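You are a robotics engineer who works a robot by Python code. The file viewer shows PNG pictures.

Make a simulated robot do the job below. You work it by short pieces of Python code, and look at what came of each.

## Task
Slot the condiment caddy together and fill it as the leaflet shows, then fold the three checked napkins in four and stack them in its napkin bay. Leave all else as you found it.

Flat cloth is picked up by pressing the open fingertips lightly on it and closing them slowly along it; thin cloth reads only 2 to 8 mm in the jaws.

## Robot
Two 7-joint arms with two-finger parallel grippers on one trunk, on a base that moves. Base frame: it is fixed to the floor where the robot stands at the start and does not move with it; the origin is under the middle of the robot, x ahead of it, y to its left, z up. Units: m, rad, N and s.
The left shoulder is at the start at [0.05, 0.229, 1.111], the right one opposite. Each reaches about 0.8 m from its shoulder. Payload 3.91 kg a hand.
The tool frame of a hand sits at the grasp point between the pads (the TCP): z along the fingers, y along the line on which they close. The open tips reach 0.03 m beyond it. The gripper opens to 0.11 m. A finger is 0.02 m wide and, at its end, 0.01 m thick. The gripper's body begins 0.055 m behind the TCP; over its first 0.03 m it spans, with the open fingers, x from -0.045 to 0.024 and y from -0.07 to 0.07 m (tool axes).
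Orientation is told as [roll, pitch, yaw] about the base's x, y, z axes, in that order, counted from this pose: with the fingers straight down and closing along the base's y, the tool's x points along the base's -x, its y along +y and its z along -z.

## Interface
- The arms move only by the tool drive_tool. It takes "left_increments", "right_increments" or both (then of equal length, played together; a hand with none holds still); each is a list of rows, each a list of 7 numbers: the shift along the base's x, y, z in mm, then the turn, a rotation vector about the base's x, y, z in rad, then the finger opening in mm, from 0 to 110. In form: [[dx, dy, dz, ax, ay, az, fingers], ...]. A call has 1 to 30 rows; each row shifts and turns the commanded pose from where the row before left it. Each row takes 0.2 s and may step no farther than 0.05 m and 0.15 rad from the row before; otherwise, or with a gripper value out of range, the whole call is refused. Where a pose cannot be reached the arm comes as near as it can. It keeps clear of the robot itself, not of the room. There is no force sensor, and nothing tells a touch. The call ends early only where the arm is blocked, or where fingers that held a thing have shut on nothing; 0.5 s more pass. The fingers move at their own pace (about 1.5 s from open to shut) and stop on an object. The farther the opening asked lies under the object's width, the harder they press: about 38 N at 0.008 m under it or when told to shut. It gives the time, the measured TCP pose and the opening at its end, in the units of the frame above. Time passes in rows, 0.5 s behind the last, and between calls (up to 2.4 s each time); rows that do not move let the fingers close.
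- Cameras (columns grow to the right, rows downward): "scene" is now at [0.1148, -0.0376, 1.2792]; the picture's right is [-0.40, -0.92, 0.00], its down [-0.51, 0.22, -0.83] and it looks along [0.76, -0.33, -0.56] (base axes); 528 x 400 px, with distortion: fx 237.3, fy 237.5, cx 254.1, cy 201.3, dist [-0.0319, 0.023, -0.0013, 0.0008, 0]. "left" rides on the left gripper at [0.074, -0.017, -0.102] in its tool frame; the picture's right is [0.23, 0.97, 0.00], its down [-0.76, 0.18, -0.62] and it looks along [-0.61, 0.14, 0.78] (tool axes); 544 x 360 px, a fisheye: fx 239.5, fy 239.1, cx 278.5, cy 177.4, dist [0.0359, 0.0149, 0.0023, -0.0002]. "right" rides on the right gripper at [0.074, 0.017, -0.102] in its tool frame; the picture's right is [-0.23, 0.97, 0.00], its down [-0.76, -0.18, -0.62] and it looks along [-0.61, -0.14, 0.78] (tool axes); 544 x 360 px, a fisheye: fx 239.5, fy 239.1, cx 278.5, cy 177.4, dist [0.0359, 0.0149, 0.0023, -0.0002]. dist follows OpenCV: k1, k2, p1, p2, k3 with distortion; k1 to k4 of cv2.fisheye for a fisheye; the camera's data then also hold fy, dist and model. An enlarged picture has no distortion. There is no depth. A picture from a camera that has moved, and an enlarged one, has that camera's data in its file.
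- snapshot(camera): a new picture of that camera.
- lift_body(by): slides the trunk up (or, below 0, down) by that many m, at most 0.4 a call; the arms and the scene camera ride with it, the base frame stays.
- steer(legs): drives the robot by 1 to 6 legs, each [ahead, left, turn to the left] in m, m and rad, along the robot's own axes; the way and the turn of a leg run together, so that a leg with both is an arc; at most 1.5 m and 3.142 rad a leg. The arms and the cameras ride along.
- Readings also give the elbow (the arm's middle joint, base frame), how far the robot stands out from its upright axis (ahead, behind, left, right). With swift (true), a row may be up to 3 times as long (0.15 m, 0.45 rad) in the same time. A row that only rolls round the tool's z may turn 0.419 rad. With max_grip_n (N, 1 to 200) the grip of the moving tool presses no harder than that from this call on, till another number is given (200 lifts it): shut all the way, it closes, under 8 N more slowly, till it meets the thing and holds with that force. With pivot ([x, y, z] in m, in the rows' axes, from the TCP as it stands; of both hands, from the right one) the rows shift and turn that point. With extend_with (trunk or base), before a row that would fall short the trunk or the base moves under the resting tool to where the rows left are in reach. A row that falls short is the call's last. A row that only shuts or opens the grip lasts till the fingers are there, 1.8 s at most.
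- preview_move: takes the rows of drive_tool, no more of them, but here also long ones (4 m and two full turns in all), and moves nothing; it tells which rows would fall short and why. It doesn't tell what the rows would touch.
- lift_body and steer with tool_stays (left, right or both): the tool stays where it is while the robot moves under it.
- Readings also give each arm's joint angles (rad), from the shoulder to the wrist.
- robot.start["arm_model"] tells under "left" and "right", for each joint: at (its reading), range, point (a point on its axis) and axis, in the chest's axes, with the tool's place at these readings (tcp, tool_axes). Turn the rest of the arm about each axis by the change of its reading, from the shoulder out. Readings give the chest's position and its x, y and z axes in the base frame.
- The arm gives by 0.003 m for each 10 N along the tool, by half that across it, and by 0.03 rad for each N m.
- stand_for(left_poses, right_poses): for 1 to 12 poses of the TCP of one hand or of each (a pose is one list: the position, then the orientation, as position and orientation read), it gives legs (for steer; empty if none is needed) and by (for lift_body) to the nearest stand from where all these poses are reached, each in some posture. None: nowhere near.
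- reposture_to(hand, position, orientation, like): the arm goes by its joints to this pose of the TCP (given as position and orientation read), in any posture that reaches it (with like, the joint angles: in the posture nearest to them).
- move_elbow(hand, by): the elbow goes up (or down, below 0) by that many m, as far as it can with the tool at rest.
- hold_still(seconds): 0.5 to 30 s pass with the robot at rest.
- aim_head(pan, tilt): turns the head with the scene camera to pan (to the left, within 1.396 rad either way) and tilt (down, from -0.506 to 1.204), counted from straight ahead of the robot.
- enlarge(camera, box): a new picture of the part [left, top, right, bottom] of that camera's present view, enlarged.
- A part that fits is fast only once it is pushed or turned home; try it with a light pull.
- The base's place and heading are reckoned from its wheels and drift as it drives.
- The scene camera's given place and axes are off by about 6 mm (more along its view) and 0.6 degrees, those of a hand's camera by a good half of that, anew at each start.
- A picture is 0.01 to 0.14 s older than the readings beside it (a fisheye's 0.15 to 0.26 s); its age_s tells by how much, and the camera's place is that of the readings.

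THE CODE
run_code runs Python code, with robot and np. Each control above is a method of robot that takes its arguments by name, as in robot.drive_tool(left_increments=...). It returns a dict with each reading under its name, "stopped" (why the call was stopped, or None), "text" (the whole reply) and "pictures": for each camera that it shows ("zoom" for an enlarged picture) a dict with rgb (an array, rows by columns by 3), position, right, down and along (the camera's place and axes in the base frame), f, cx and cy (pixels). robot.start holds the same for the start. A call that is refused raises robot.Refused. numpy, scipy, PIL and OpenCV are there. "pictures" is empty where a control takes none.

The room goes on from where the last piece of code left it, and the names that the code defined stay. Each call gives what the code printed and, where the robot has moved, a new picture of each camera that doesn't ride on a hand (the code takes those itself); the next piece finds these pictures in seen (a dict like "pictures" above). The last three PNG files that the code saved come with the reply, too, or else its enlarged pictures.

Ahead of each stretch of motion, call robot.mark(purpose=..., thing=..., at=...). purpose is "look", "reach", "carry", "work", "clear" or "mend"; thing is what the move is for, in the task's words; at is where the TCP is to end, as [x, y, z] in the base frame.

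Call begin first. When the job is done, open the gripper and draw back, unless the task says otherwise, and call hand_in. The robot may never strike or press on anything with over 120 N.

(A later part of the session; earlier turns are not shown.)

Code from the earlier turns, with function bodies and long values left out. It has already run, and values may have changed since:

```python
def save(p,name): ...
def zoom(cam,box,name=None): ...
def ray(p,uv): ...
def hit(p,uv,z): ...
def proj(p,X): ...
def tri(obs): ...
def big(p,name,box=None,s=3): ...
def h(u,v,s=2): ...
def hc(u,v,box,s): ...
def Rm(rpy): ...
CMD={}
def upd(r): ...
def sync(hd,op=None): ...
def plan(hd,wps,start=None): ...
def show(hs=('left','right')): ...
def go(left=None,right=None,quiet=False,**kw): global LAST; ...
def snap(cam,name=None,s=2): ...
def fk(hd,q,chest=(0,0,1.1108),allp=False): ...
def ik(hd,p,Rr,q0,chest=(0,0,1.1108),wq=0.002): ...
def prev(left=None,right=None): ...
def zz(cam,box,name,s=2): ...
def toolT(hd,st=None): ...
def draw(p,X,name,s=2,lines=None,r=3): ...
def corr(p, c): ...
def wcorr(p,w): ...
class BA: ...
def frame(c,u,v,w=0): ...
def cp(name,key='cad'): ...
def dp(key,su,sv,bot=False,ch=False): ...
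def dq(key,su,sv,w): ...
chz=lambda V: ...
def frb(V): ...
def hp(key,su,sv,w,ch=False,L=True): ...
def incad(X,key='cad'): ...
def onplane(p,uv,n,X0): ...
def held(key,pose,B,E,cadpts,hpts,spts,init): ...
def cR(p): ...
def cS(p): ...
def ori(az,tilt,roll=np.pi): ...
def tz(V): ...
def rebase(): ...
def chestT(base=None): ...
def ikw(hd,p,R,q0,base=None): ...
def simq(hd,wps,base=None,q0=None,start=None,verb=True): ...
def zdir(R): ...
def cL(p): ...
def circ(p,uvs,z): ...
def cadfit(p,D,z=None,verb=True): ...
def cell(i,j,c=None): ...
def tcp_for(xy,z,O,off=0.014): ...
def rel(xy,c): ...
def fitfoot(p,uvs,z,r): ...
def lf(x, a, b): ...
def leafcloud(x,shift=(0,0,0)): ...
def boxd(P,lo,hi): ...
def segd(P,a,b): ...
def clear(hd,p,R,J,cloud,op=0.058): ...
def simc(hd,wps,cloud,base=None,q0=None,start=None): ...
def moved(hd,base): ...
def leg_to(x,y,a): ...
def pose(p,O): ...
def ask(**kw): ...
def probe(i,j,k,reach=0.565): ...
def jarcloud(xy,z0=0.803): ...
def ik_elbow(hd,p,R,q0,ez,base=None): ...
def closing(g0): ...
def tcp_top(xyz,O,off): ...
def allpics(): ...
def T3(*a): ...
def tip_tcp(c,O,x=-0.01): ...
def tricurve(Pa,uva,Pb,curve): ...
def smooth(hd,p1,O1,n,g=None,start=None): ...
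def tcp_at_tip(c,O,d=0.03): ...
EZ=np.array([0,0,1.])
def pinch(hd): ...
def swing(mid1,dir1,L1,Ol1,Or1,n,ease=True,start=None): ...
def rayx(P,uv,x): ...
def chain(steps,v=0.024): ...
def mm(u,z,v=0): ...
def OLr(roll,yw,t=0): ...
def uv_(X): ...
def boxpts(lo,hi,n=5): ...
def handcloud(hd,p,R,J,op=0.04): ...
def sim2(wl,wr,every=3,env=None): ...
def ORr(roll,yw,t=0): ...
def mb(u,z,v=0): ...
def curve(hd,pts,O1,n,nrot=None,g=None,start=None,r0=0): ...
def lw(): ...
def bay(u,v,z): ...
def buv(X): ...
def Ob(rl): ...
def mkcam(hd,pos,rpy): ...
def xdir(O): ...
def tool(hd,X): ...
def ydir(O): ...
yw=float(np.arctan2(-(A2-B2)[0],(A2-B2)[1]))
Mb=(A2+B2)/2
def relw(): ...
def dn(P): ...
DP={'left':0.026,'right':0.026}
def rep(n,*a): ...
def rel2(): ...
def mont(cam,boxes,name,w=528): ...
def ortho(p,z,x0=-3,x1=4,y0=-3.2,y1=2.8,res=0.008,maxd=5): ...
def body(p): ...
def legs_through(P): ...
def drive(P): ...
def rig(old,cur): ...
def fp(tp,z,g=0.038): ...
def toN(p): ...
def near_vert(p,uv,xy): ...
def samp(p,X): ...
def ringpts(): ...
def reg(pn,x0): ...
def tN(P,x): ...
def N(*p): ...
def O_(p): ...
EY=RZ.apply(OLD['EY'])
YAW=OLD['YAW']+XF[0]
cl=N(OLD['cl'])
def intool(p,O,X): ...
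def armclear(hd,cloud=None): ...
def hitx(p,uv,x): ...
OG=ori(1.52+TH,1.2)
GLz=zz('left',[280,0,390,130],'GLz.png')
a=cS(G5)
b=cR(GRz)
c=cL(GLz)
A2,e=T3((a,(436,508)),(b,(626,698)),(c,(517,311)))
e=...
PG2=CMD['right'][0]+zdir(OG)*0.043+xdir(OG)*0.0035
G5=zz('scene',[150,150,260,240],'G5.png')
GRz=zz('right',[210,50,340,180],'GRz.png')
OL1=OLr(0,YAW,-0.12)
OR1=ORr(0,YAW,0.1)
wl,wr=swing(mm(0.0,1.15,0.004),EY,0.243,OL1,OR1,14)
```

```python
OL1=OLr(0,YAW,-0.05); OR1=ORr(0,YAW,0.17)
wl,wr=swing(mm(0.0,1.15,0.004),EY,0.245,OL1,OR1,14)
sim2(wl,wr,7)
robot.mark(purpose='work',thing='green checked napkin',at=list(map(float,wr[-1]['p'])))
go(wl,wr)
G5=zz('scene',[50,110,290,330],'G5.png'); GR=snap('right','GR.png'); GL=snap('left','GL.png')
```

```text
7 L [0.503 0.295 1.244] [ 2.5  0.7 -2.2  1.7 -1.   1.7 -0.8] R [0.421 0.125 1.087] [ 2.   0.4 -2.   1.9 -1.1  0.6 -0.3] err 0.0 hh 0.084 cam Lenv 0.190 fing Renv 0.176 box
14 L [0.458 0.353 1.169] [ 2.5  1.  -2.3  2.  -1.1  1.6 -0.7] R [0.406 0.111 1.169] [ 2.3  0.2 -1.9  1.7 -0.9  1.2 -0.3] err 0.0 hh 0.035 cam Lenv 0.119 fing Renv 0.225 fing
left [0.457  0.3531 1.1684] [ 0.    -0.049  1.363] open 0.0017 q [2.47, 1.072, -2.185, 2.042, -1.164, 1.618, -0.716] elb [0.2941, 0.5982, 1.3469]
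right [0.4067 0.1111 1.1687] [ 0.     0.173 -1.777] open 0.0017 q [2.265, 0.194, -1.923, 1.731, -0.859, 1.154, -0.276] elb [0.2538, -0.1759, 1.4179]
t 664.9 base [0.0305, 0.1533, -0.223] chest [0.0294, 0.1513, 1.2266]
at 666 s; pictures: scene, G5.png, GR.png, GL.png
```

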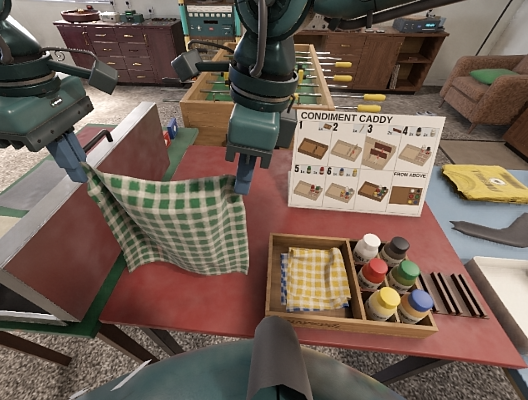

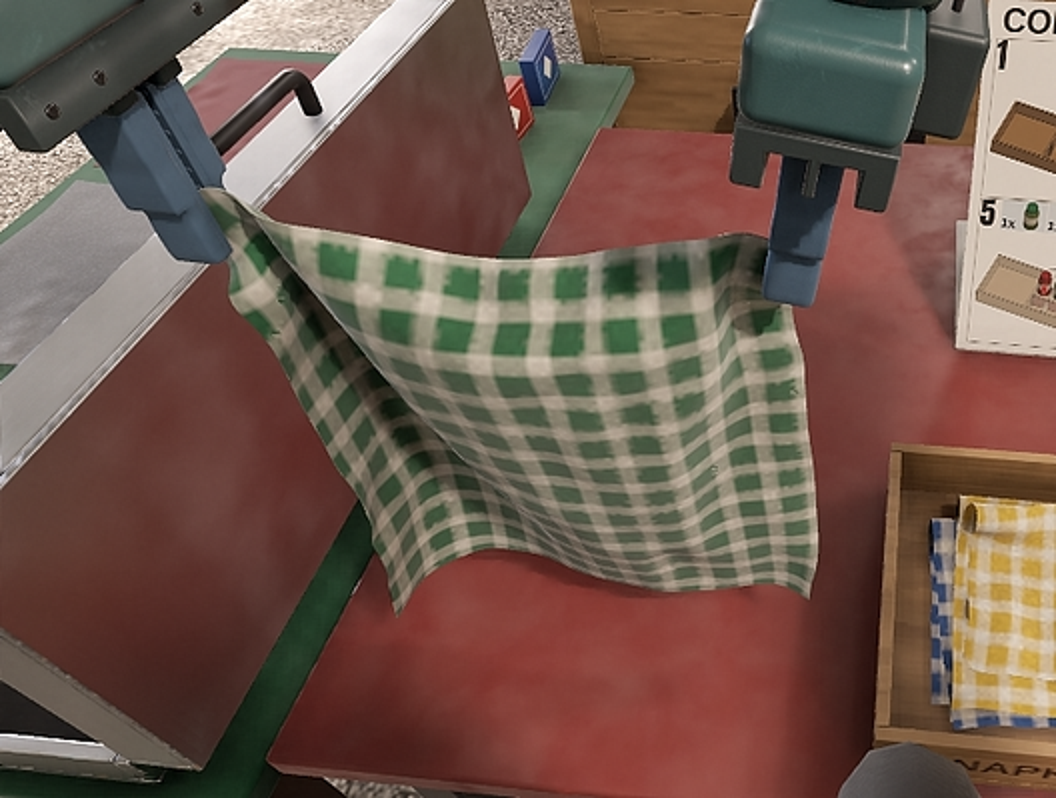

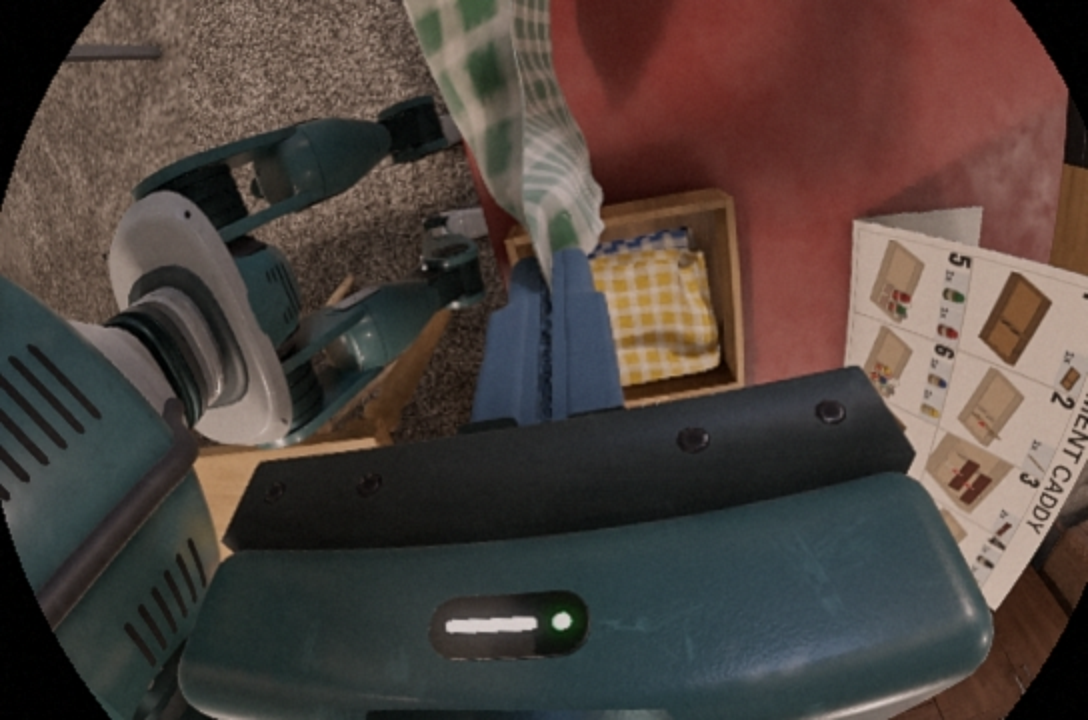

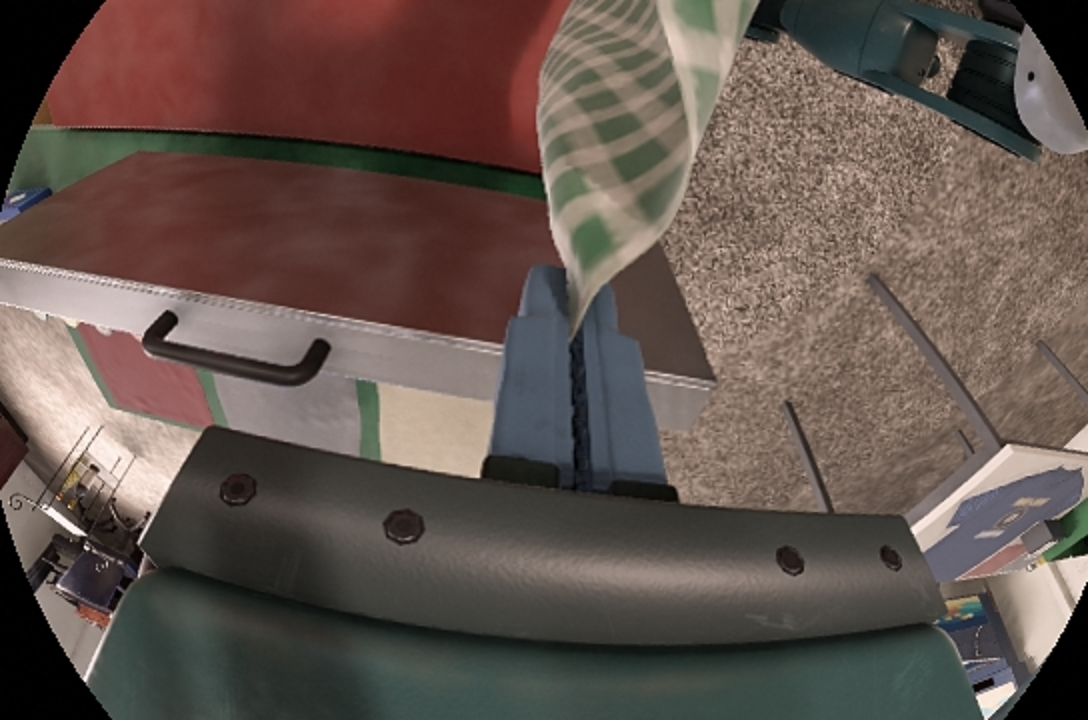

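```python
a=cS(G5); l=cL(GL); r_=cR(GR)
cl_=[(575,340),(600,290),(655,243),(685,190),(705,120),(730,55),(757,0)]
cr_=[(548,285),(530,240),(500,205),(470,150),(440,85),(405,0)]
E_=[]
for uv in [(203,188),(230,197),(280,224),(330,233),(380,243)]:
    X,e,q=tricurve(a,uv,l,cl_); print('L',O_(X),e,q.round()); E_.append(X)
for uv in [(620,250),(660,243),(700,238),(740,233),(768,238)]:
    X,e,q=tricurve(a,uv,r_,cr_); print('R',O_(X),e,q.round()); E_.append(X)
print(O_(pinch('left')),O_(pinch('right')))
E_=np.array(E_); print(np.linalg.norm(np.diff(E_,axis=0),axis=1).sum())
for uv in [(397,615),(810,598)]: print([hitx(a,h(*uv),x).tolist() for x in (0.48,0.5,0.52)])
```

```text
L [0.5052 0.2027 1.1677] [0.0, 0.0] [578. 334.]
L [0.5023 0.1914 1.1657] [0.0, 0.0] [600. 290.]
L [0.4897 0.167  1.1625] [0.0001, 0.0001] [682. 194.]
L [0.4883 0.1479 1.1596] [0.0, 0.0] [711. 104.]
L [0.4848 0.1277 1.1578] [0.0, 0.0] [752.   9.]
R [0.483  0.0344 1.1575] [0.0, 0.0] [448. 101.]
R [0.4851 0.0191 1.1595] [0.0, 0.0] [472. 155.]
R [0.488 0.004 1.16 ] [0.0001, 0.0001] [501. 206.]
R [ 0.4925 -0.011   1.1591] [0.0001, 0.0001] [535. 253.]
R [ 0.4927 -0.0217  1.1566] [0.0001, 0.0001] [548. 285.]
[0.5086 0.2142 1.15  ] [ 0.4919 -0.0302  1.15  ]
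0.2304073151181019
[[0.48, 0.2289, 0.8573], [0.5, 0.2517, 0.8161], [0.52, 0.2744, 0.775]]
[[0.48, -0.0334, 0.8903], [0.5, -0.0319, 0.8518], [0.52, -0.0303, 0.8133]]
at 666 s; pictures: none, as the robot has not moved
```

```python
Lg=0.252
wl,wr=chain([(mm(-0.008,1.112,0.004),EY,Lg-0.002,OLr(0,YAW,-0.15),ORr(0,YAW,0.2)),(mm(0.027,1.072,0.004),EY,Lg,OLr(0,YAW,-0.2),ORr(0,YAW,0.24),0.02),(mm(0.197,0.915,0.004),EY,Lg,OLr(0,YAW,-0.2),ORr(0,YAW,0.24),0.02)])
sim2(wl,wr,3)
print(robot.preview_move(left_increments=plan('left',wl)[0],right_increments=plan('right',wr)[0])['text'][:500])
```

```text
3 L [0.461 0.353 1.117] [ 2.4  1.  -2.3  2.1 -1.3  1.5 -0.6] R [0.409 0.107 1.117] [ 2.2  0.2 -2.   1.8 -0.9  1.  -0.2] err 0.0 hh 0.029 cam Lenv 0.084 fing Renv 0.236 fing
6 L [0.498 0.345 1.078] [ 2.2  0.9 -2.3  2.  -1.4  1.4 -0.7] R [0.445 0.098 1.077] [ 2.1  0.2 -2.1  1.7 -1.   0.9 -0.3] err 0.0 hh 0.028 cam Lenv 0.073 fing Renv 0.197 fing
9 L [0.54  0.336 1.038] [ 2.1  0.8 -2.3  1.8 -1.4  1.3 -0.7] R [0.487 0.089 1.038] [ 2.   0.1 -2.1  1.5 -1.   0.9 -0.4] err 0.0 hh 0.028 cam Lenv 0.074 box Renv 0.158 fing
12 L [0.581 0.327 0.999] [ 2.   0.7 -2.3  1.6 -1.4  1.3 -0.8] R [0.528 0.08  0.999] [ 1.8  0.1 -2.1  1.3 -1.   1.  -0.6] err 0.0 hh 0.028 cam Lenv 0.052 box Renv 0.120 fing
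15 L [0.623 0.318 0.96 ] [ 1.8  0.6 -2.3  1.4 -1.4  1.2 -0.9] R [0.57  0.071 0.96 ] [ 1.7  0.  -2.1  1.  -1.   1.  -0.7] err 0.0 hh 0.028 cam Lenv 0.050 box Renv 0.085 fing
17 L [0.65  0.312 0.934] [ 1.7  0.5 -2.2  1.2 -1.4  1.2 -1. ] R [0.597 0.065 0.933] [ 1.6 -0.1 -2.1  0.8 -1.   1.1 -0.9] err 0.0 hh 0.028 cam Lenv 0.055 box Renv 0.074 fing
every row is in reach
at 668 s; pictures: scene
```

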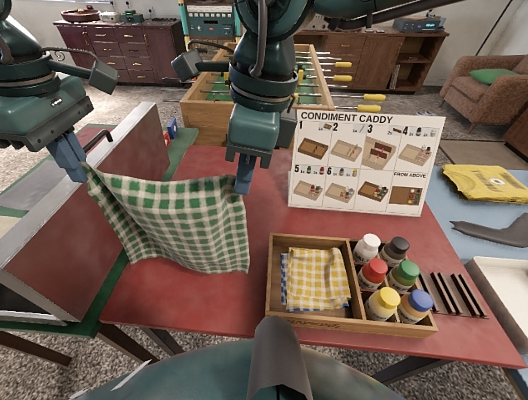

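```python
robot.mark(purpose='work',thing='green checked napkin',at=list(map(float,wr[-1]['p'])))
go(wl,wr)
G5=zz('scene',[110,170,290,330],'G5.png'); GR=snap('right','GR.png'); GL=snap('left','GL.png')
```

```text
left [0.6504 0.312  0.9331] [ 0.003 -0.199  1.36 ] open 0.0017 q [1.658, 0.541, -2.138, 1.148, -1.443, 1.243, -0.976] elb [0.4278, 0.4462, 1.2409]
right [0.599  0.0652 0.9333] [ 0.     0.238 -1.775] open 0.0017 q [1.552, -0.077, -2.07, 0.749, -1.007, 1.072, -0.904] elb [0.337, -0.1099, 1.213]
t 671.5 base [0.0305, 0.1533, -0.223] chest [0.0289, 0.1513, 1.2278]
at 672 s; pictures: scene, G5.png, GR.png, GL.png
```

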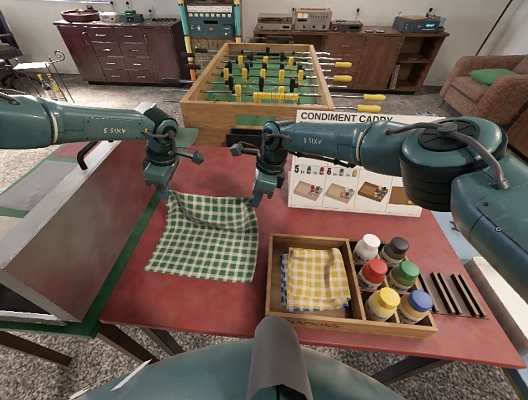

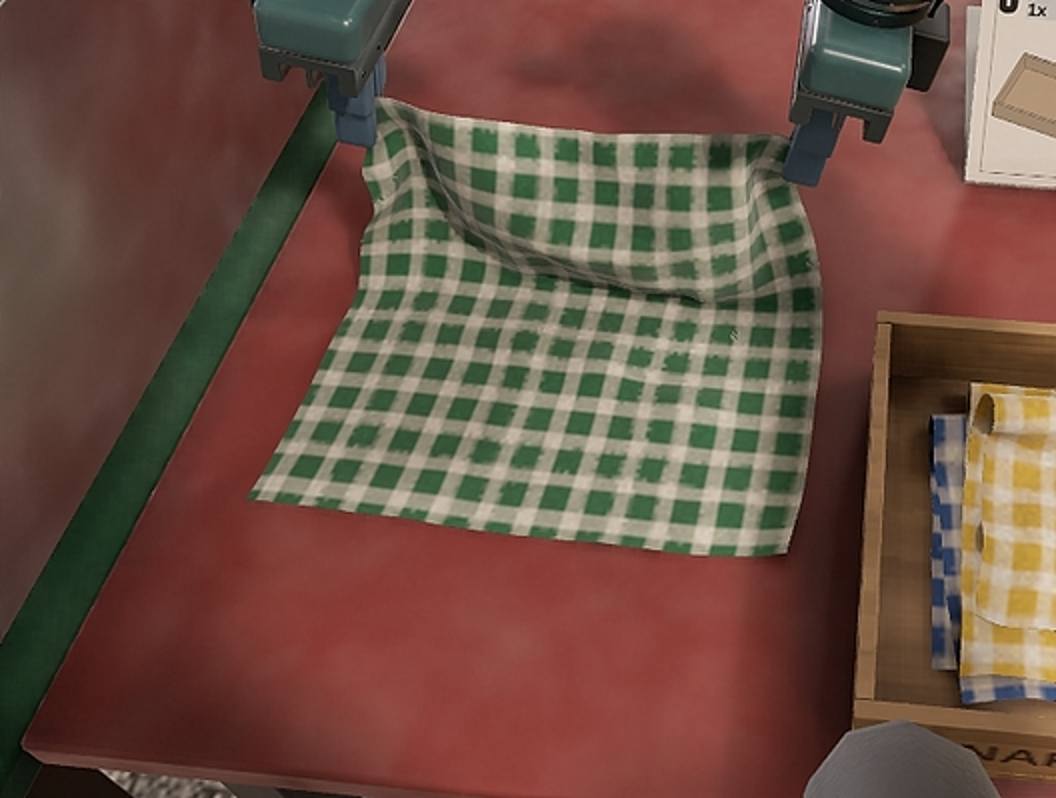

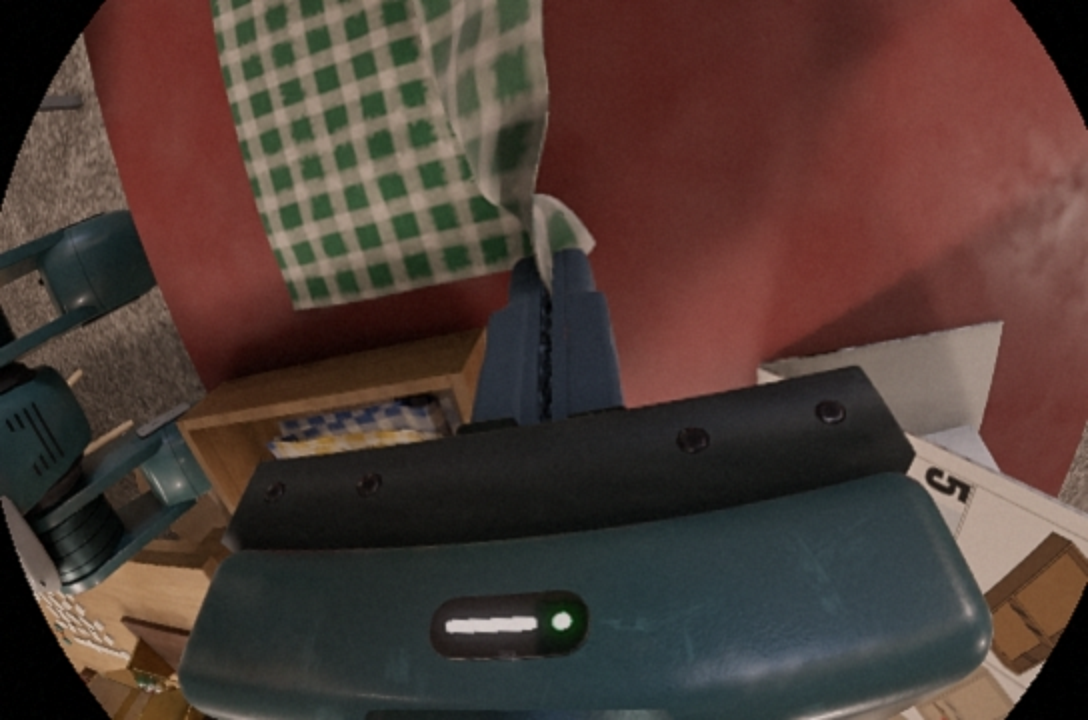

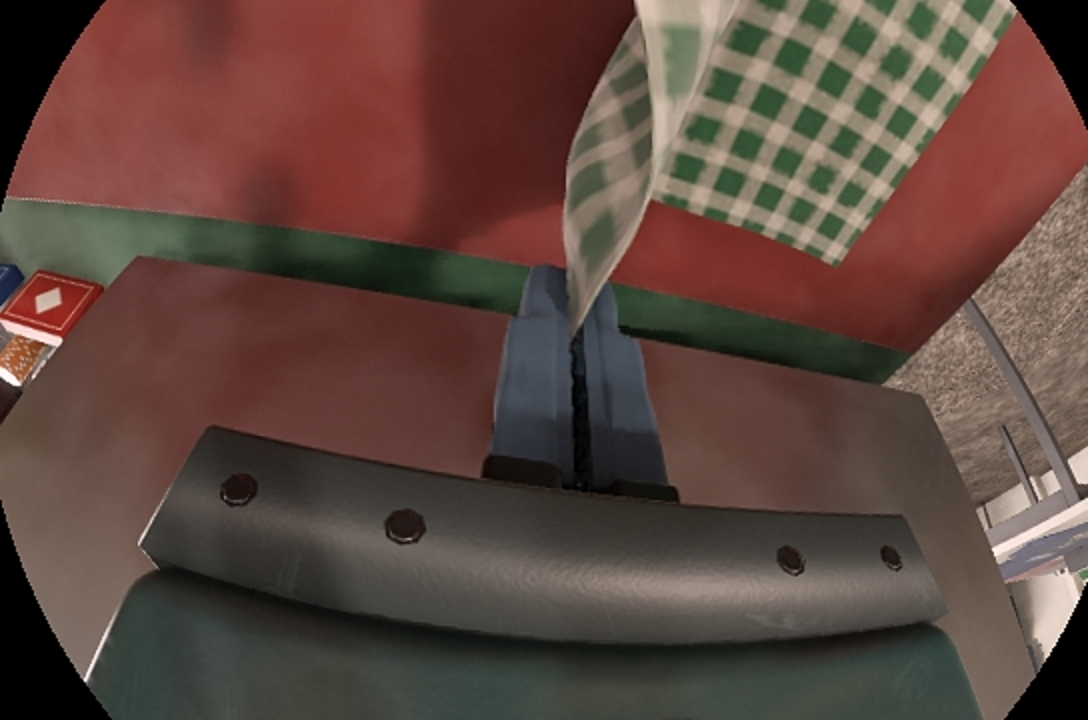

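```python
a=cS(G5); l=cL(GL); r_=cR(GR)
print('old Mb',Mb,yw)
cL1=hit(l,h(836,266),0.801); cR1=hit(r_,h(297,309),0.803); cL2=hit(a,h(248,498),0.801); cR2=hit(a,h(788,554),0.801)
print(O_(cL1),O_(cL2),O_(cR1),O_(cR2),np.linalg.norm(cL1-cR1),np.linalg.norm(cL2-cR2))
print(T3((a,(248,498)),(l,(836,266))),T3((a,(788,554)),(r_,(297,309))))
d=cL1-cR1; yw=np.arctan2(d[1],d[0])-np.pi/2; U=np.array([np.cos(yw),np.sin(yw),0]); V=np.array([-np.sin(yw),np.cos(yw),0]); Mb=(cL1+cR1)/2*[1,1,0]
print(yw,YAW,O_(Mb))
print('side edges',uv_(hit(l,h(655,198),0.801)),uv_(hit(r_,h(512,268),0.803)),uv_(hit(a,h(358,290),0.801)),uv_(hit(a,h(822,350),0.801)))
print('near edge',uv_(hit(a,[h(400,518),h(520,537),h(650,550)],0.801)))
print('pinches',uv_(pinch('left')),uv_(pinch('right')))
```

```text
old Mb [0.5195 0.0859 0.    ] -0.05776982023556498
[0.543  0.2391 0.801 ] [0.5348 0.2451 0.801 ] [ 0.5148 -0.043   0.803 ] [ 0.5097 -0.042   0.801 ] 0.2835315032149957 0.2881573454165522
(array([0.4906, 0.3808, 0.7951]), [0.0023, 0.0023]) (array([0.4235, 0.0991, 0.7984]), [0.0009, 0.0009])
-0.24318911437900614 -0.2114655786126369 [0.5289 0.0981 0.    ]
side edges [[0.1178 0.1371]] [[ 0.1407 -0.1431]] [[0.1325 0.1427]] [[ 0.1227 -0.1451]]
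near edge [[-0.01    0.0628]
 [-0.0127 -0.0026]
 [-0.0116 -0.0708]]
pinches [[0.1651 0.1233]] [[ 0.173  -0.1286]]
at 672 s; pictures: none, as the robot has not moved
```

```python
wl,wr=chain([(mb(0.135,0.912,-0.002),V,0.254,OLr(0.05,yw,-0.23),ORr(0.05,yw,0.26),0.02),(mb(0.062,0.876,-0.001),V,0.255,OLr(0.1,yw,-0.28),ORr(0.15,yw,0.29),0.02),(mb(0.020,0.823,-0.001),V,0.255,OLr(0.1,yw,-0.3),ORr(0.15,yw,0.3),0.018)])
sim2(wl,wr,2)
print(robot.preview_move(left_increments=plan('left',wl)[0],right_increments=plan('right',wr)[0])['text'][:500])
```

```text
2 L [0.62  0.321 0.93 ] [ 1.7  0.6 -2.2  1.4 -1.6  1.2 -0.8] R [0.559 0.074 0.93 ] [ 1.7  0.  -2.1  1.1 -1.1  0.9 -0.6] err 0.0 hh 0.028 cam Lenv 0.057 box Renv 0.059 fing
4 L [0.592 0.328 0.916] [ 1.7  0.7 -2.2  1.5 -1.7  1.2 -0.7] R [0.53  0.081 0.916] [ 1.7  0.1 -2.2  1.3 -1.2  0.7 -0.5] err 0.0 hh 0.029 cam Lenv 0.058 box Renv 0.049 fing
6 L [0.563 0.336 0.901] [ 1.7  0.7 -2.3  1.7 -1.8  1.1 -0.6] R [0.501 0.088 0.901] [ 1.7  0.  -2.3  1.5 -1.3  0.6 -0.3] err 0.0 hh 0.030 cam Lenv 0.060 box Renv 0.042 fing
8 L [0.539 0.342 0.881] [ 1.7  0.8 -2.3  1.8 -1.9  1.1 -0.5] R [0.476 0.094 0.881] [ 1.8 -0.  -2.4  1.6 -1.5  0.5 -0.1] err 0.0 hh 0.031 cam Lenv 0.055 fore Renv 0.037 fing
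10 L [0.518 0.347 0.854] [ 1.6  0.8 -2.3  1.8 -1.9  1.1 -0.4] R [0.456 0.099 0.854] [ 1.7 -0.1 -2.5  1.6 -1.6  0.4  0.1] err 0.0 hh 0.032 cam Lenv 0.040 fore Renv 0.030 fing
11 L [0.508 0.349 0.841] [ 1.6  0.8 -2.4  1.8 -2.   1.1 -0.3] R [0.446 0.102 0.841] [ 1.7 -0.1 -2.5  1.6 -1.8  0.4  0.3] err 0.0 hh 0.032 cam Lenv 0.033 fore Renv 0.022 body
every row is in reach
at 672 s; pictures: scene
```

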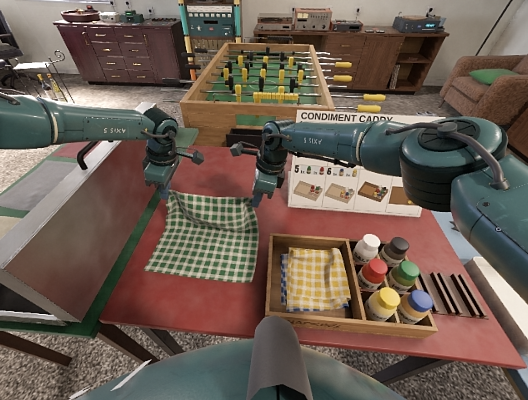

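```python
robot.mark(purpose='work',thing='green checked napkin',at=list(map(float,wr[-1]['p'])))
go(wl[:9],wr[:9]); print(armclear('left'),armclear('right',cl))
G5=zz('scene',[110,190,290,330],'G5.png'); GR=snap('right','GR.png'); GL=snap('left','GL.png')
```

```text
left [0.5287 0.3434 0.868 ] [-0.101 -0.29   1.36 ] open 0.0017 q [1.56, 0.81, -2.157, 1.77, -1.969, 1.197, -0.454] elb [0.395, 0.5229, 1.2159]
right [0.4675 0.0965 0.8672] [ 0.152  0.29  -1.77 ] open 0.0017 q [1.595, 0.115, -2.21, 1.571, -1.717, 0.634, -0.009] elb [0.3259, -0.17, 1.2251]
t 675.0 base [0.0305, 0.1533, -0.223] chest [0.0292, 0.1516, 1.229]
(np.float64(0.03701020571989379), 'fore') (np.float64(0.033151492993794995), 'fing')
at 675 s; pictures: scene, G5.png, GR.png, GL.png
```

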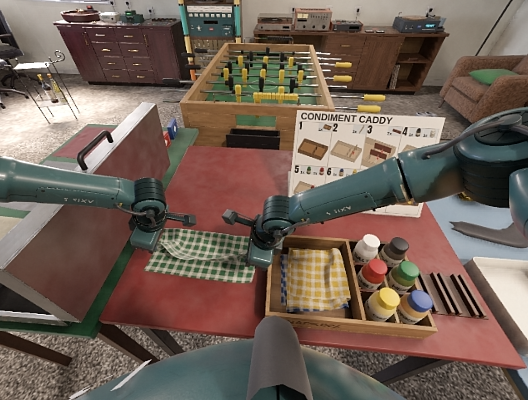

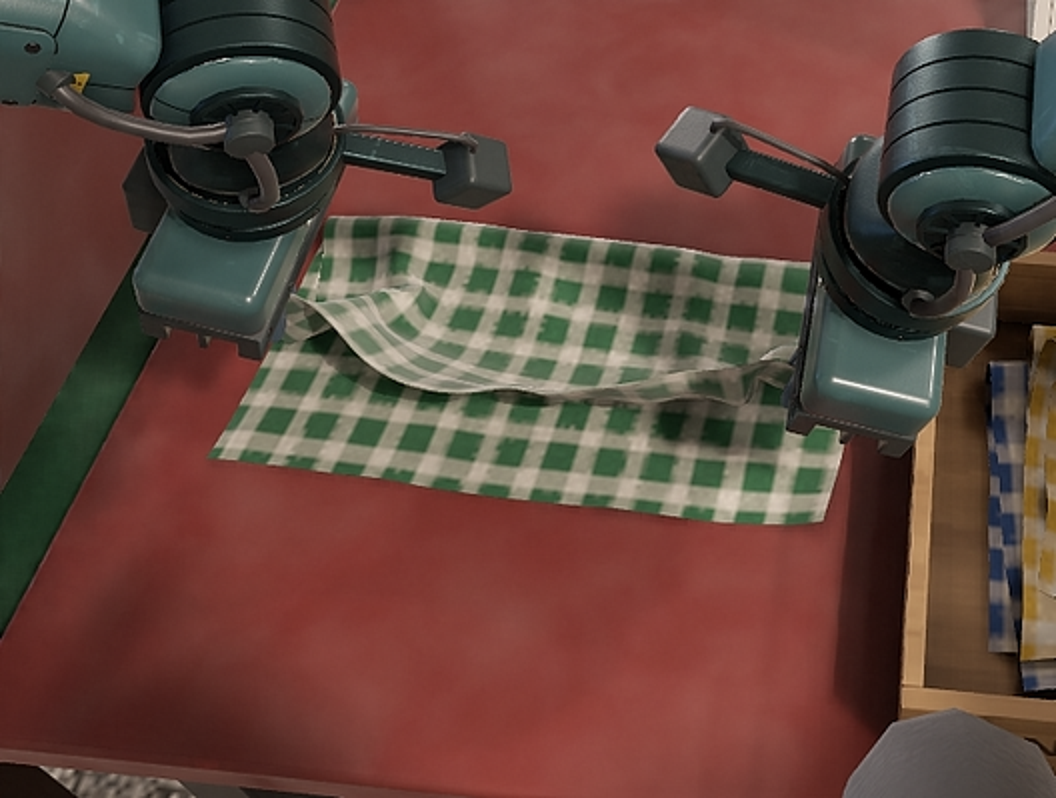

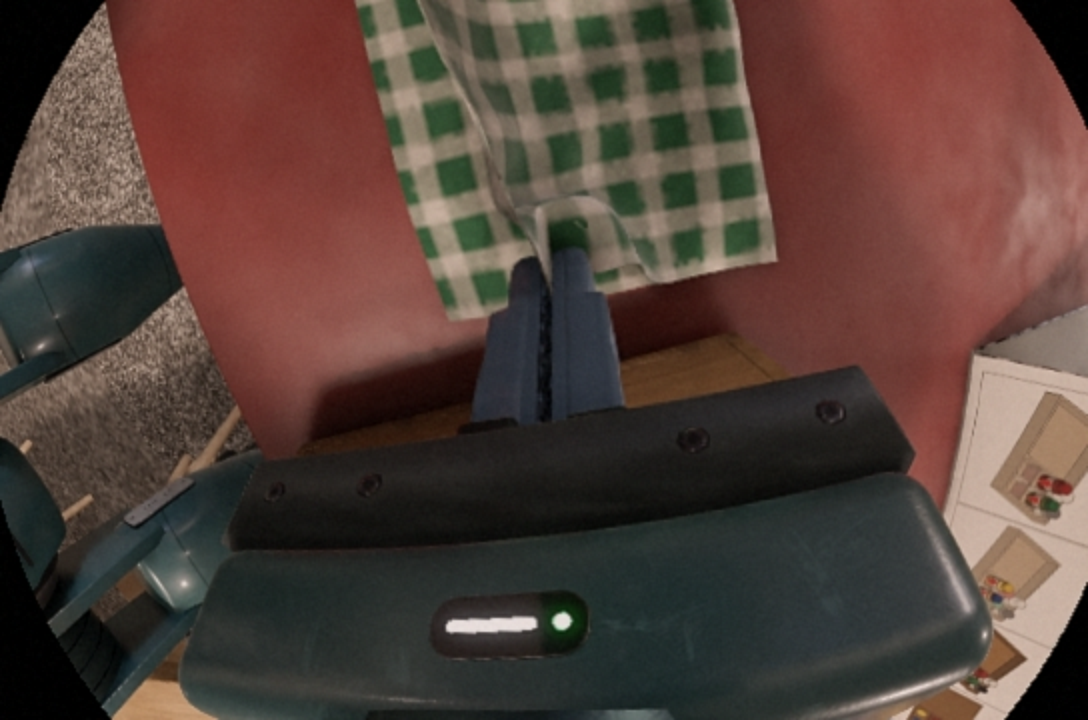

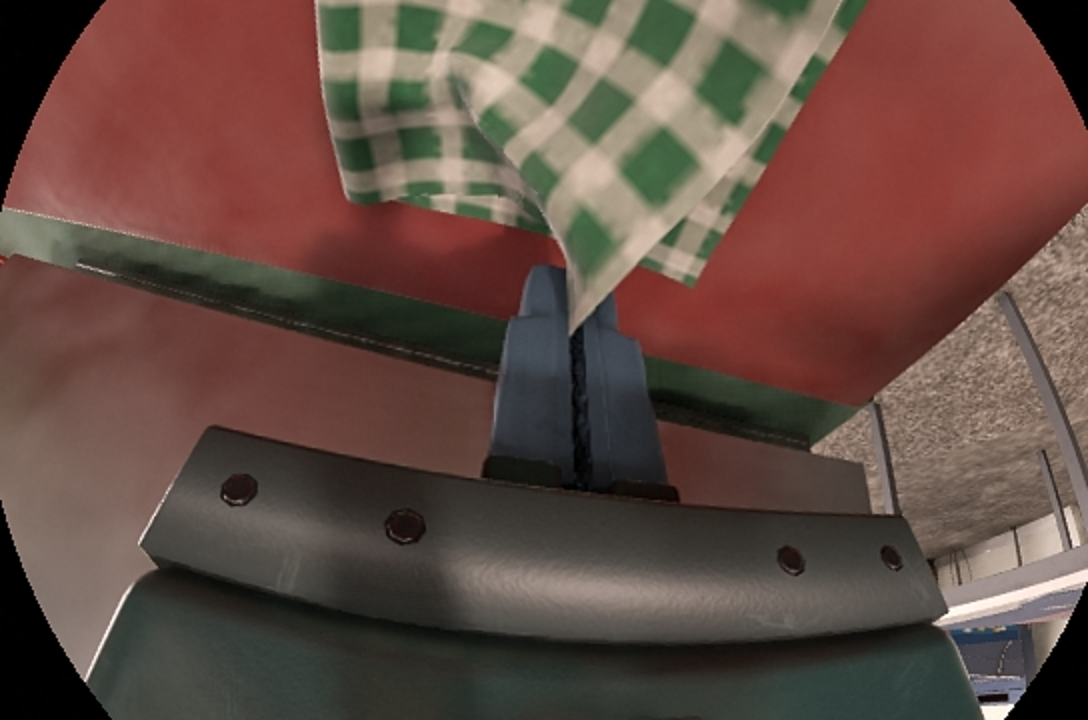

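```python
a=cS(G5); l=cL(GL); r_=cR(GR)
print('near L',uv_(hit(l,h(696,287),0.801)),uv_(hit(a,h(208,458),0.801)),'near R',uv_(hit(r_,h(450,320),0.803)),uv_(hit(a,h(823,521),0.801)))
print('fold L',uv_(hit(l,h(350,203),0.808)),'fold R',uv_(hit(r_,h(777,262),0.808)),uv_(hit(a,[h(328,218),h(420,218),h(560,236),h(700,254),h(808,264)],0.81)))
for uv in [(330,325),(370,362),(410,385)]:
    X,e,q=tricurve(a,uv,l,[(573,333),(640,262),(720,180),(790,90),(843,0)]); print(uv_(X),X[2].round(4),e)
for uv in [(640,382),(690,372),(740,362)]:
    X,e,q=tricurve(a,uv,r_,[(548,285),(535,225),(497,170),(470,110),(440,45),(420,0)]); print(uv_(X),X[2].round(4),e)
print('pinches',uv_(pinch('left')),uv_(pinch('right')),pinch('left')[2])
```

```text
near L [[-0.008   0.1409]] [[-0.0094  0.147 ]] near R [[-0.0011 -0.1379]] [[-0.0054 -0.1404]]
fold L [[0.1248 0.1377]] fold R [[ 0.1365 -0.1425]] [[ 0.1264  0.1413]
 [ 0.1323  0.0929]
 [ 0.1296  0.016 ]
 [ 0.1271 -0.0591]
 [ 0.1275 -0.1155]]
[[0.0313 0.088 ]] 0.8603 [0.0, 0.0]
[[0.0207 0.0677]] 0.8503 [0.0001, 0.0001]
[[0.015  0.0487]] 0.8442 [0.0001, 0.0001]
[[ 0.0277 -0.0541]] 0.8463 [0.0002, 0.0002]
[[ 0.032  -0.0761]] 0.852 [0.0001, 0.0001]
[[ 0.0384 -0.098 ]] 0.8543 [0.0002, 0.0002]
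pinches [[0.041  0.1265]] [[ 0.041  -0.1285]] 0.8494999999999999
at 675 s; pictures: none, as the robot has not moved
```

```python
pa_=mb(0.015,0.823,0.130); pb__=mb(0.020,0.823,-0.1285)
wl,wr=chain([((pa_+pb__)/2,pa_-pb__,np.linalg.norm(pa_-pb__),OLr(0.1,yw,-0.3),ORr(0.15,yw,0.3),0.014)])
sim2(wl+relw(),wr+relw(),3)
go(wl,wr,quiet=True)
GR=snap('right','GR.png'); GL=snap('left','GL.png'); G5=zz('scene',[110,190,290,330],'G5.png')
```

```text
3 L [0.504 0.354 0.841] [ 1.5  0.8 -2.2  1.8 -2.1  1.2 -0.4] R [0.446 0.102 0.841] [ 1.5  0.1 -2.2  1.6 -1.9  0.6  0.1] err 0.0 hh 0.033 cam Lenv 0.020 fore Renv 0.022 body
6 L [0.482 0.359 0.854] [ 1.5  0.9 -2.2  1.9 -2.1  1.2 -0.3] R [0.423 0.107 0.854] [ 1.6  0.1 -2.2  1.7 -2.   0.6  0.3] err 0.0 hh 0.035 cam Lenv 0.020 fore Renv 0.022 body
9 L [0.472 0.361 0.919] [ 1.7  1.  -2.2  2.1 -2.   1.3 -0.4] R [0.414 0.11  0.919] [ 1.7  0.2 -2.2  1.9 -1.8  0.7  0.3] err 0.0 hh 0.035 cam Lenv 0.033 fore Renv 0.036 fing
at 676 s; pictures: scene, GR.png, GL.png, G5.png
```

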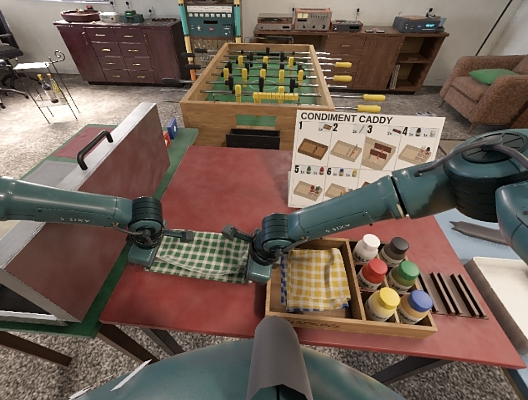

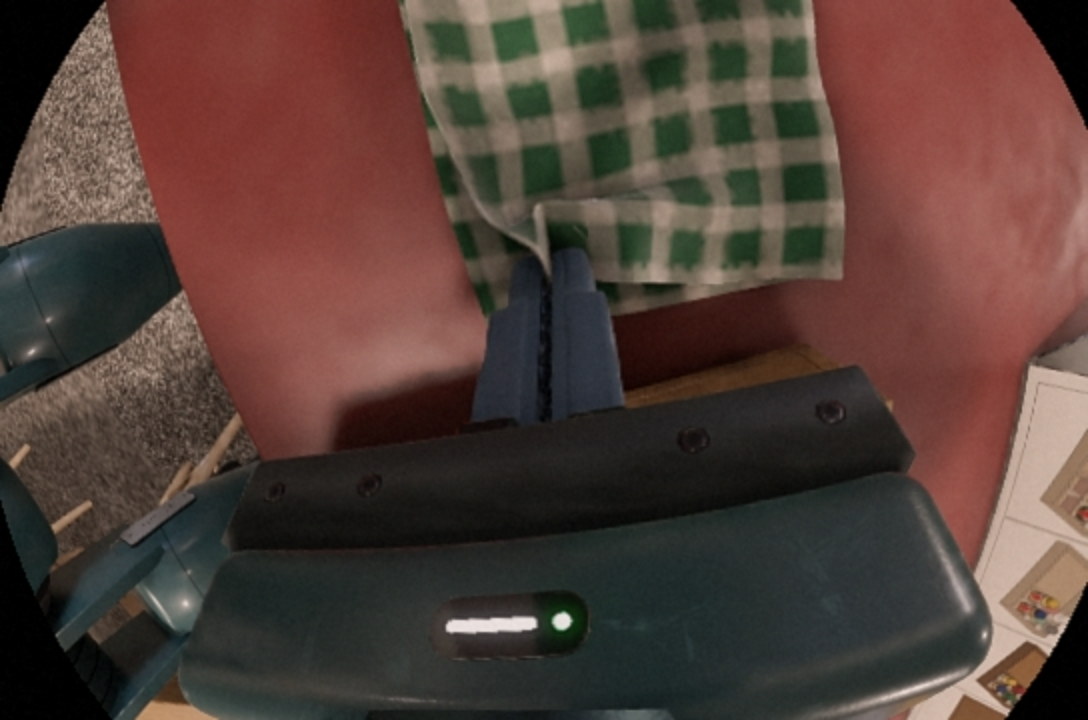

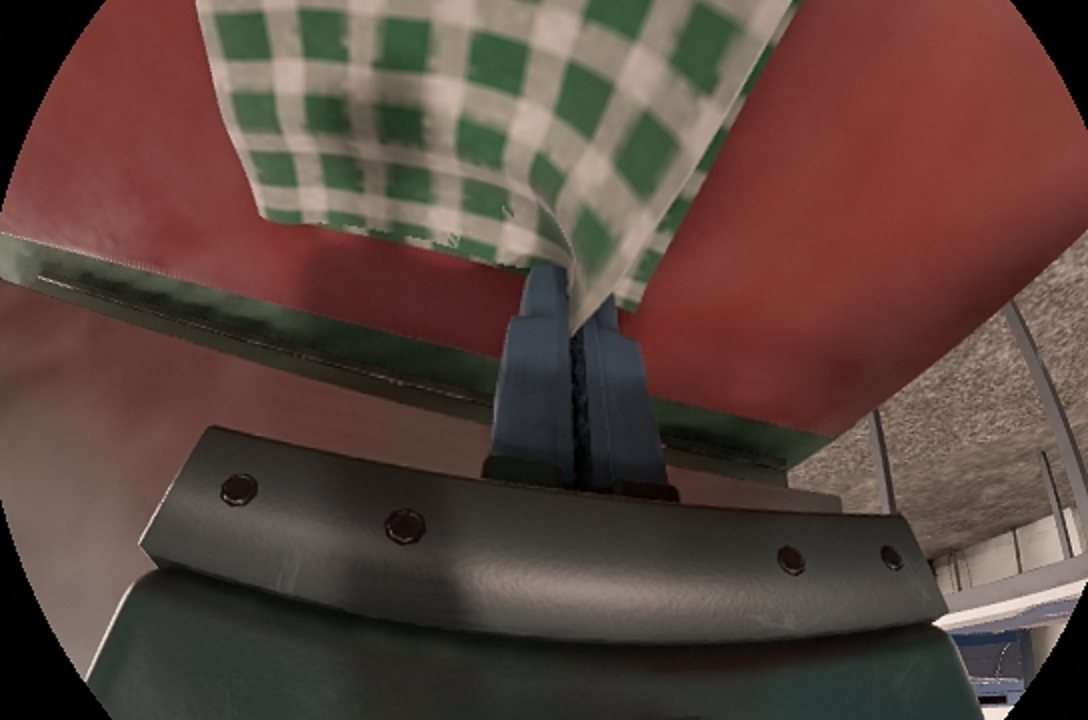

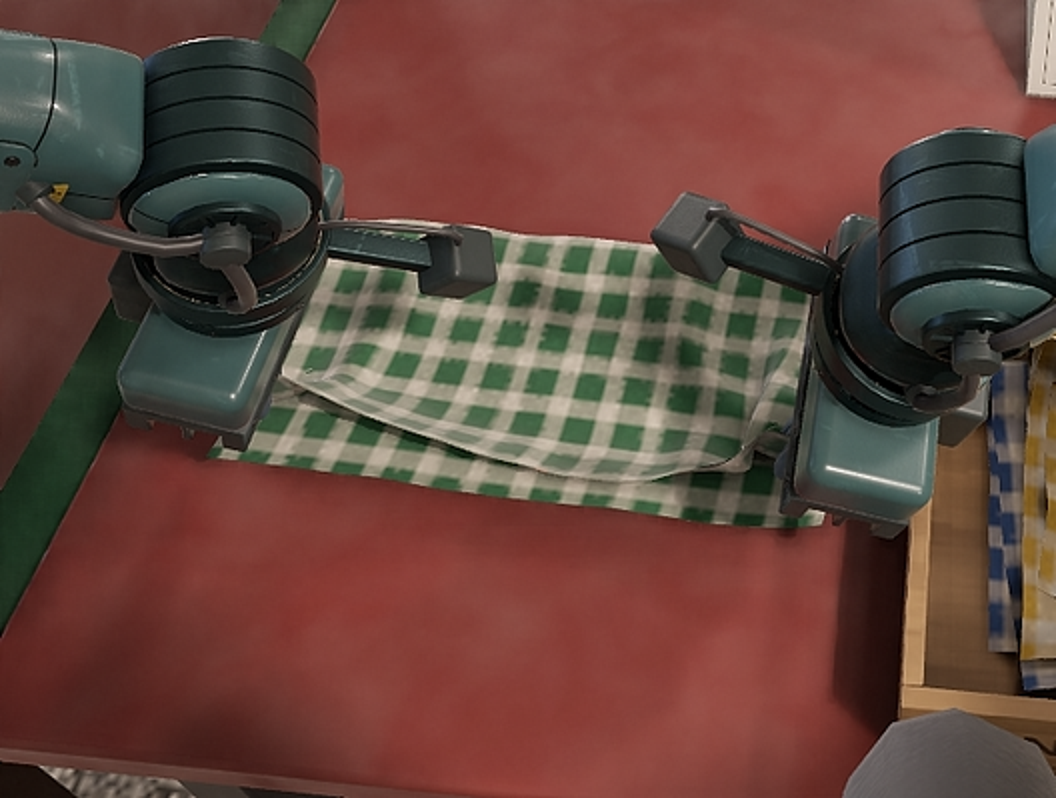

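```python
print(armclear('left'))
robot.mark(purpose='clear',thing='green checked napkin',at=list(map(float,CMD['left'][0]-U*0.033+EZ*0.078)))
go(relw(),relw())
G5=zz('scene',[110,190,290,330],'G5.png'); GR=snap('right','GR.png'); GL=snap('left','GL.png')
```

```text
(np.float64(0.015771503995639577), 'fore')
left [0.4722 0.3615 0.9194] [-0.101 -0.297  1.359] open 0.0157 q [1.63, 1.005, -2.096, 2.082, -2.011, 1.375, -0.391] elb [0.3598, 0.5712, 1.2279]
right [0.4149 0.1093 0.9185] [ 0.161  0.3   -1.766] open 0.0157 q [1.698, 0.182, -2.136, 1.859, -1.862, 0.742, 0.248] elb [0.3188, -0.1881, 1.256]
t 678.1 base [0.0304, 0.1533, -0.223] chest [0.0291, 0.1515, 1.2277]
at 678 s; pictures: scene, G5.png, GR.png, GL.png
```

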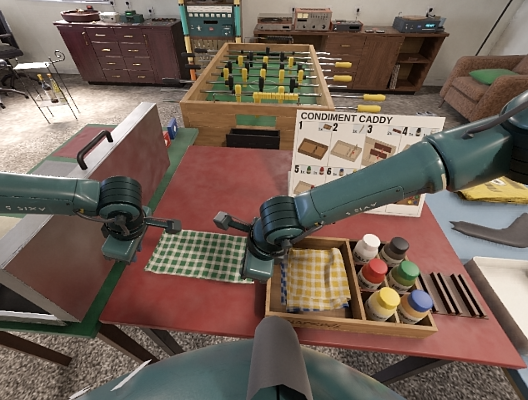

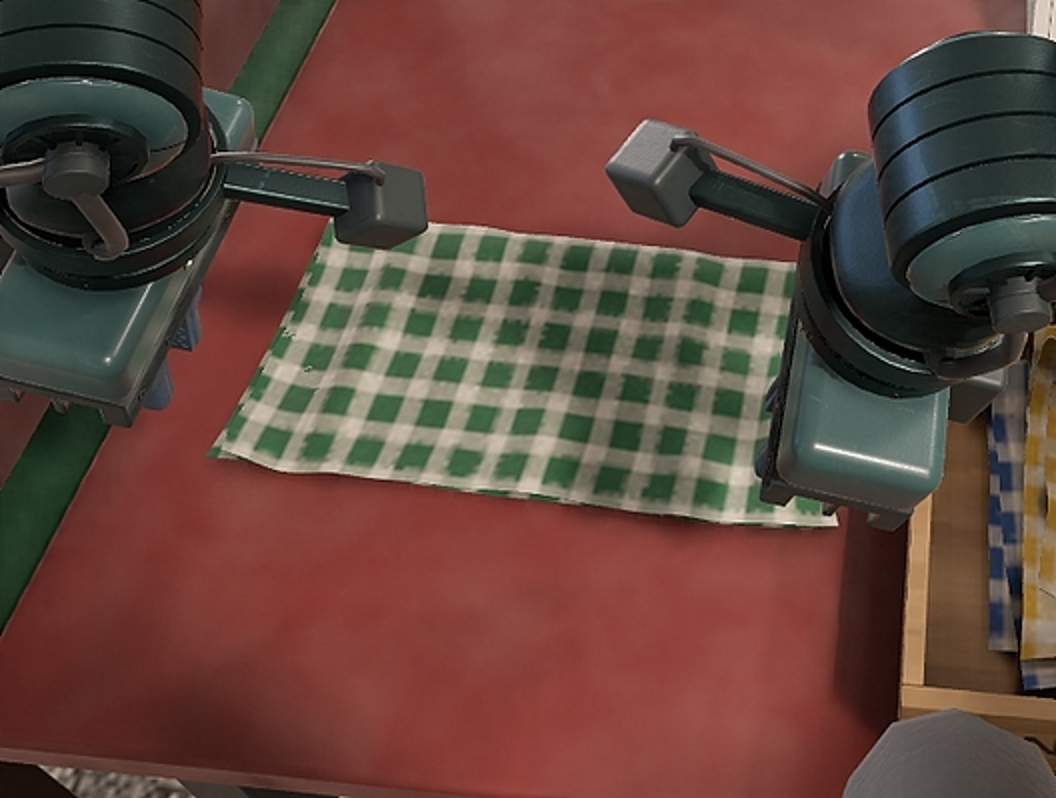

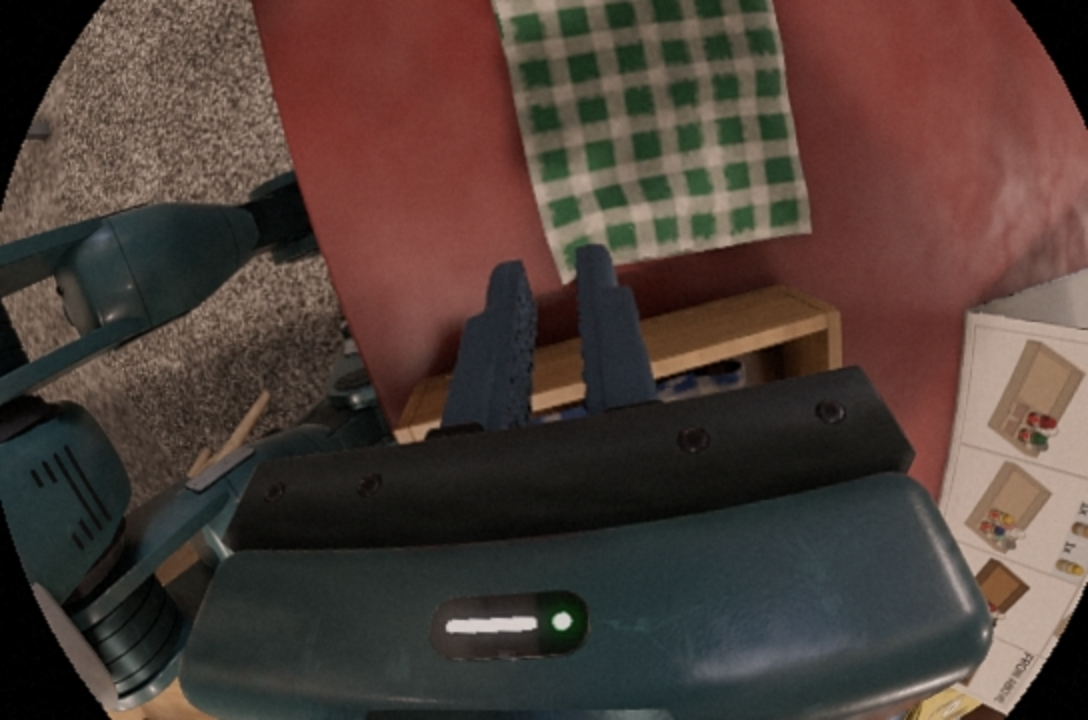

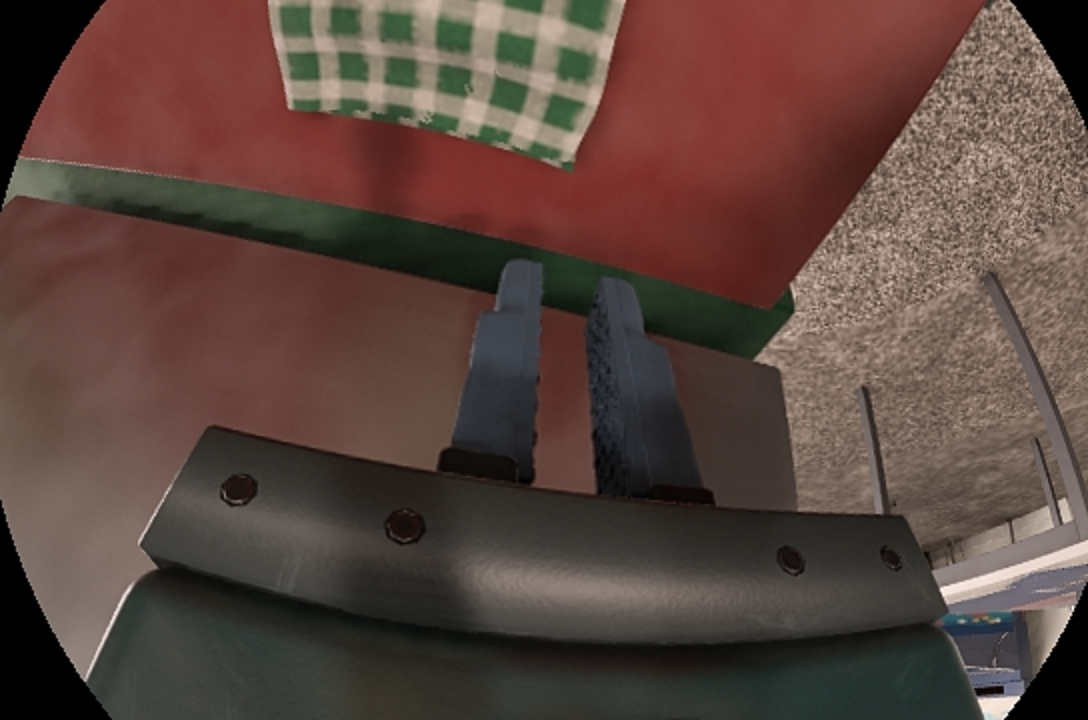

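```python
a=cS(G5); l=cL(GL); r_=cR(GR)
print('L cam near',uv_(hit(l,[h(573,169),h(600,100),h(626,5)],0.802)),'fold',uv_(hit(l,[h(289,109),h(278,50),h(269,3)],0.807)),'side',uv_(hit(l,[h(360,114),h(470,139)],0.803)))
print('R cam near',uv_(hit(r_,[h(563,284),h(530,170),h(508,70),h(493,3)],0.805)),'fold',uv_(hit(r_,[h(811,232),h(797,160),h(783,70),h(773,3)],0.809)),'side',uv_(hit(r_,[h(625,264),h(720,246)],0.805)))
print('scene near',uv_(hit(a,[h(208,458),h(280,471),h(420,482),h(560,500),h(700,519),h(838,526)],0.802)),'fold',uv_(hit(a,[h(330,224),h(450,225),h(560,237),h(680,250),h(795,264)],0.809)))
for n in ['tl','tr','PL','PR']: print(n,globals()[n])
```

```text
L cam near [[-0.0106  0.1433]
 [-0.0132  0.108 ]
 [-0.0122  0.0684]] fold [[0.1253 0.1393]
 [0.1268 0.1098]
 [0.1285 0.0886]] side [[0.0894 0.1387]
 [0.0364 0.1405]]
R cam near [[-0.005  -0.1446]
 [-0.0084 -0.0859]
 [-0.0079 -0.036 ]
 [-0.0075 -0.001 ]] fold [[ 0.134  -0.1432]
 [ 0.1298 -0.1035]
 [ 0.1298 -0.0556]
 [ 0.132  -0.0193]] side [[ 0.0278 -0.1415]
 [ 0.0798 -0.1423]]
scene near [[-0.0104  0.1457]
 [-0.0126  0.11  ]
 [-0.0101  0.0443]
 [-0.0109 -0.0214]
 [-0.0122 -0.0859]
 [-0.008  -0.1476]] fold [[ 0.1226  0.1385]
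 [ 0.1296  0.0754]
 [ 0.1289  0.0157]
 [ 0.1282 -0.0484]
 [ 0.1266 -0.109 ]]
tl 1.35
tr [0.5405 0.0857 0.801 ]
PL [0.6416 0.0808 0.8257]
PR [0.5355 0.0859 0.8306]
at 678 s; pictures: none, as the robot has not moved
```

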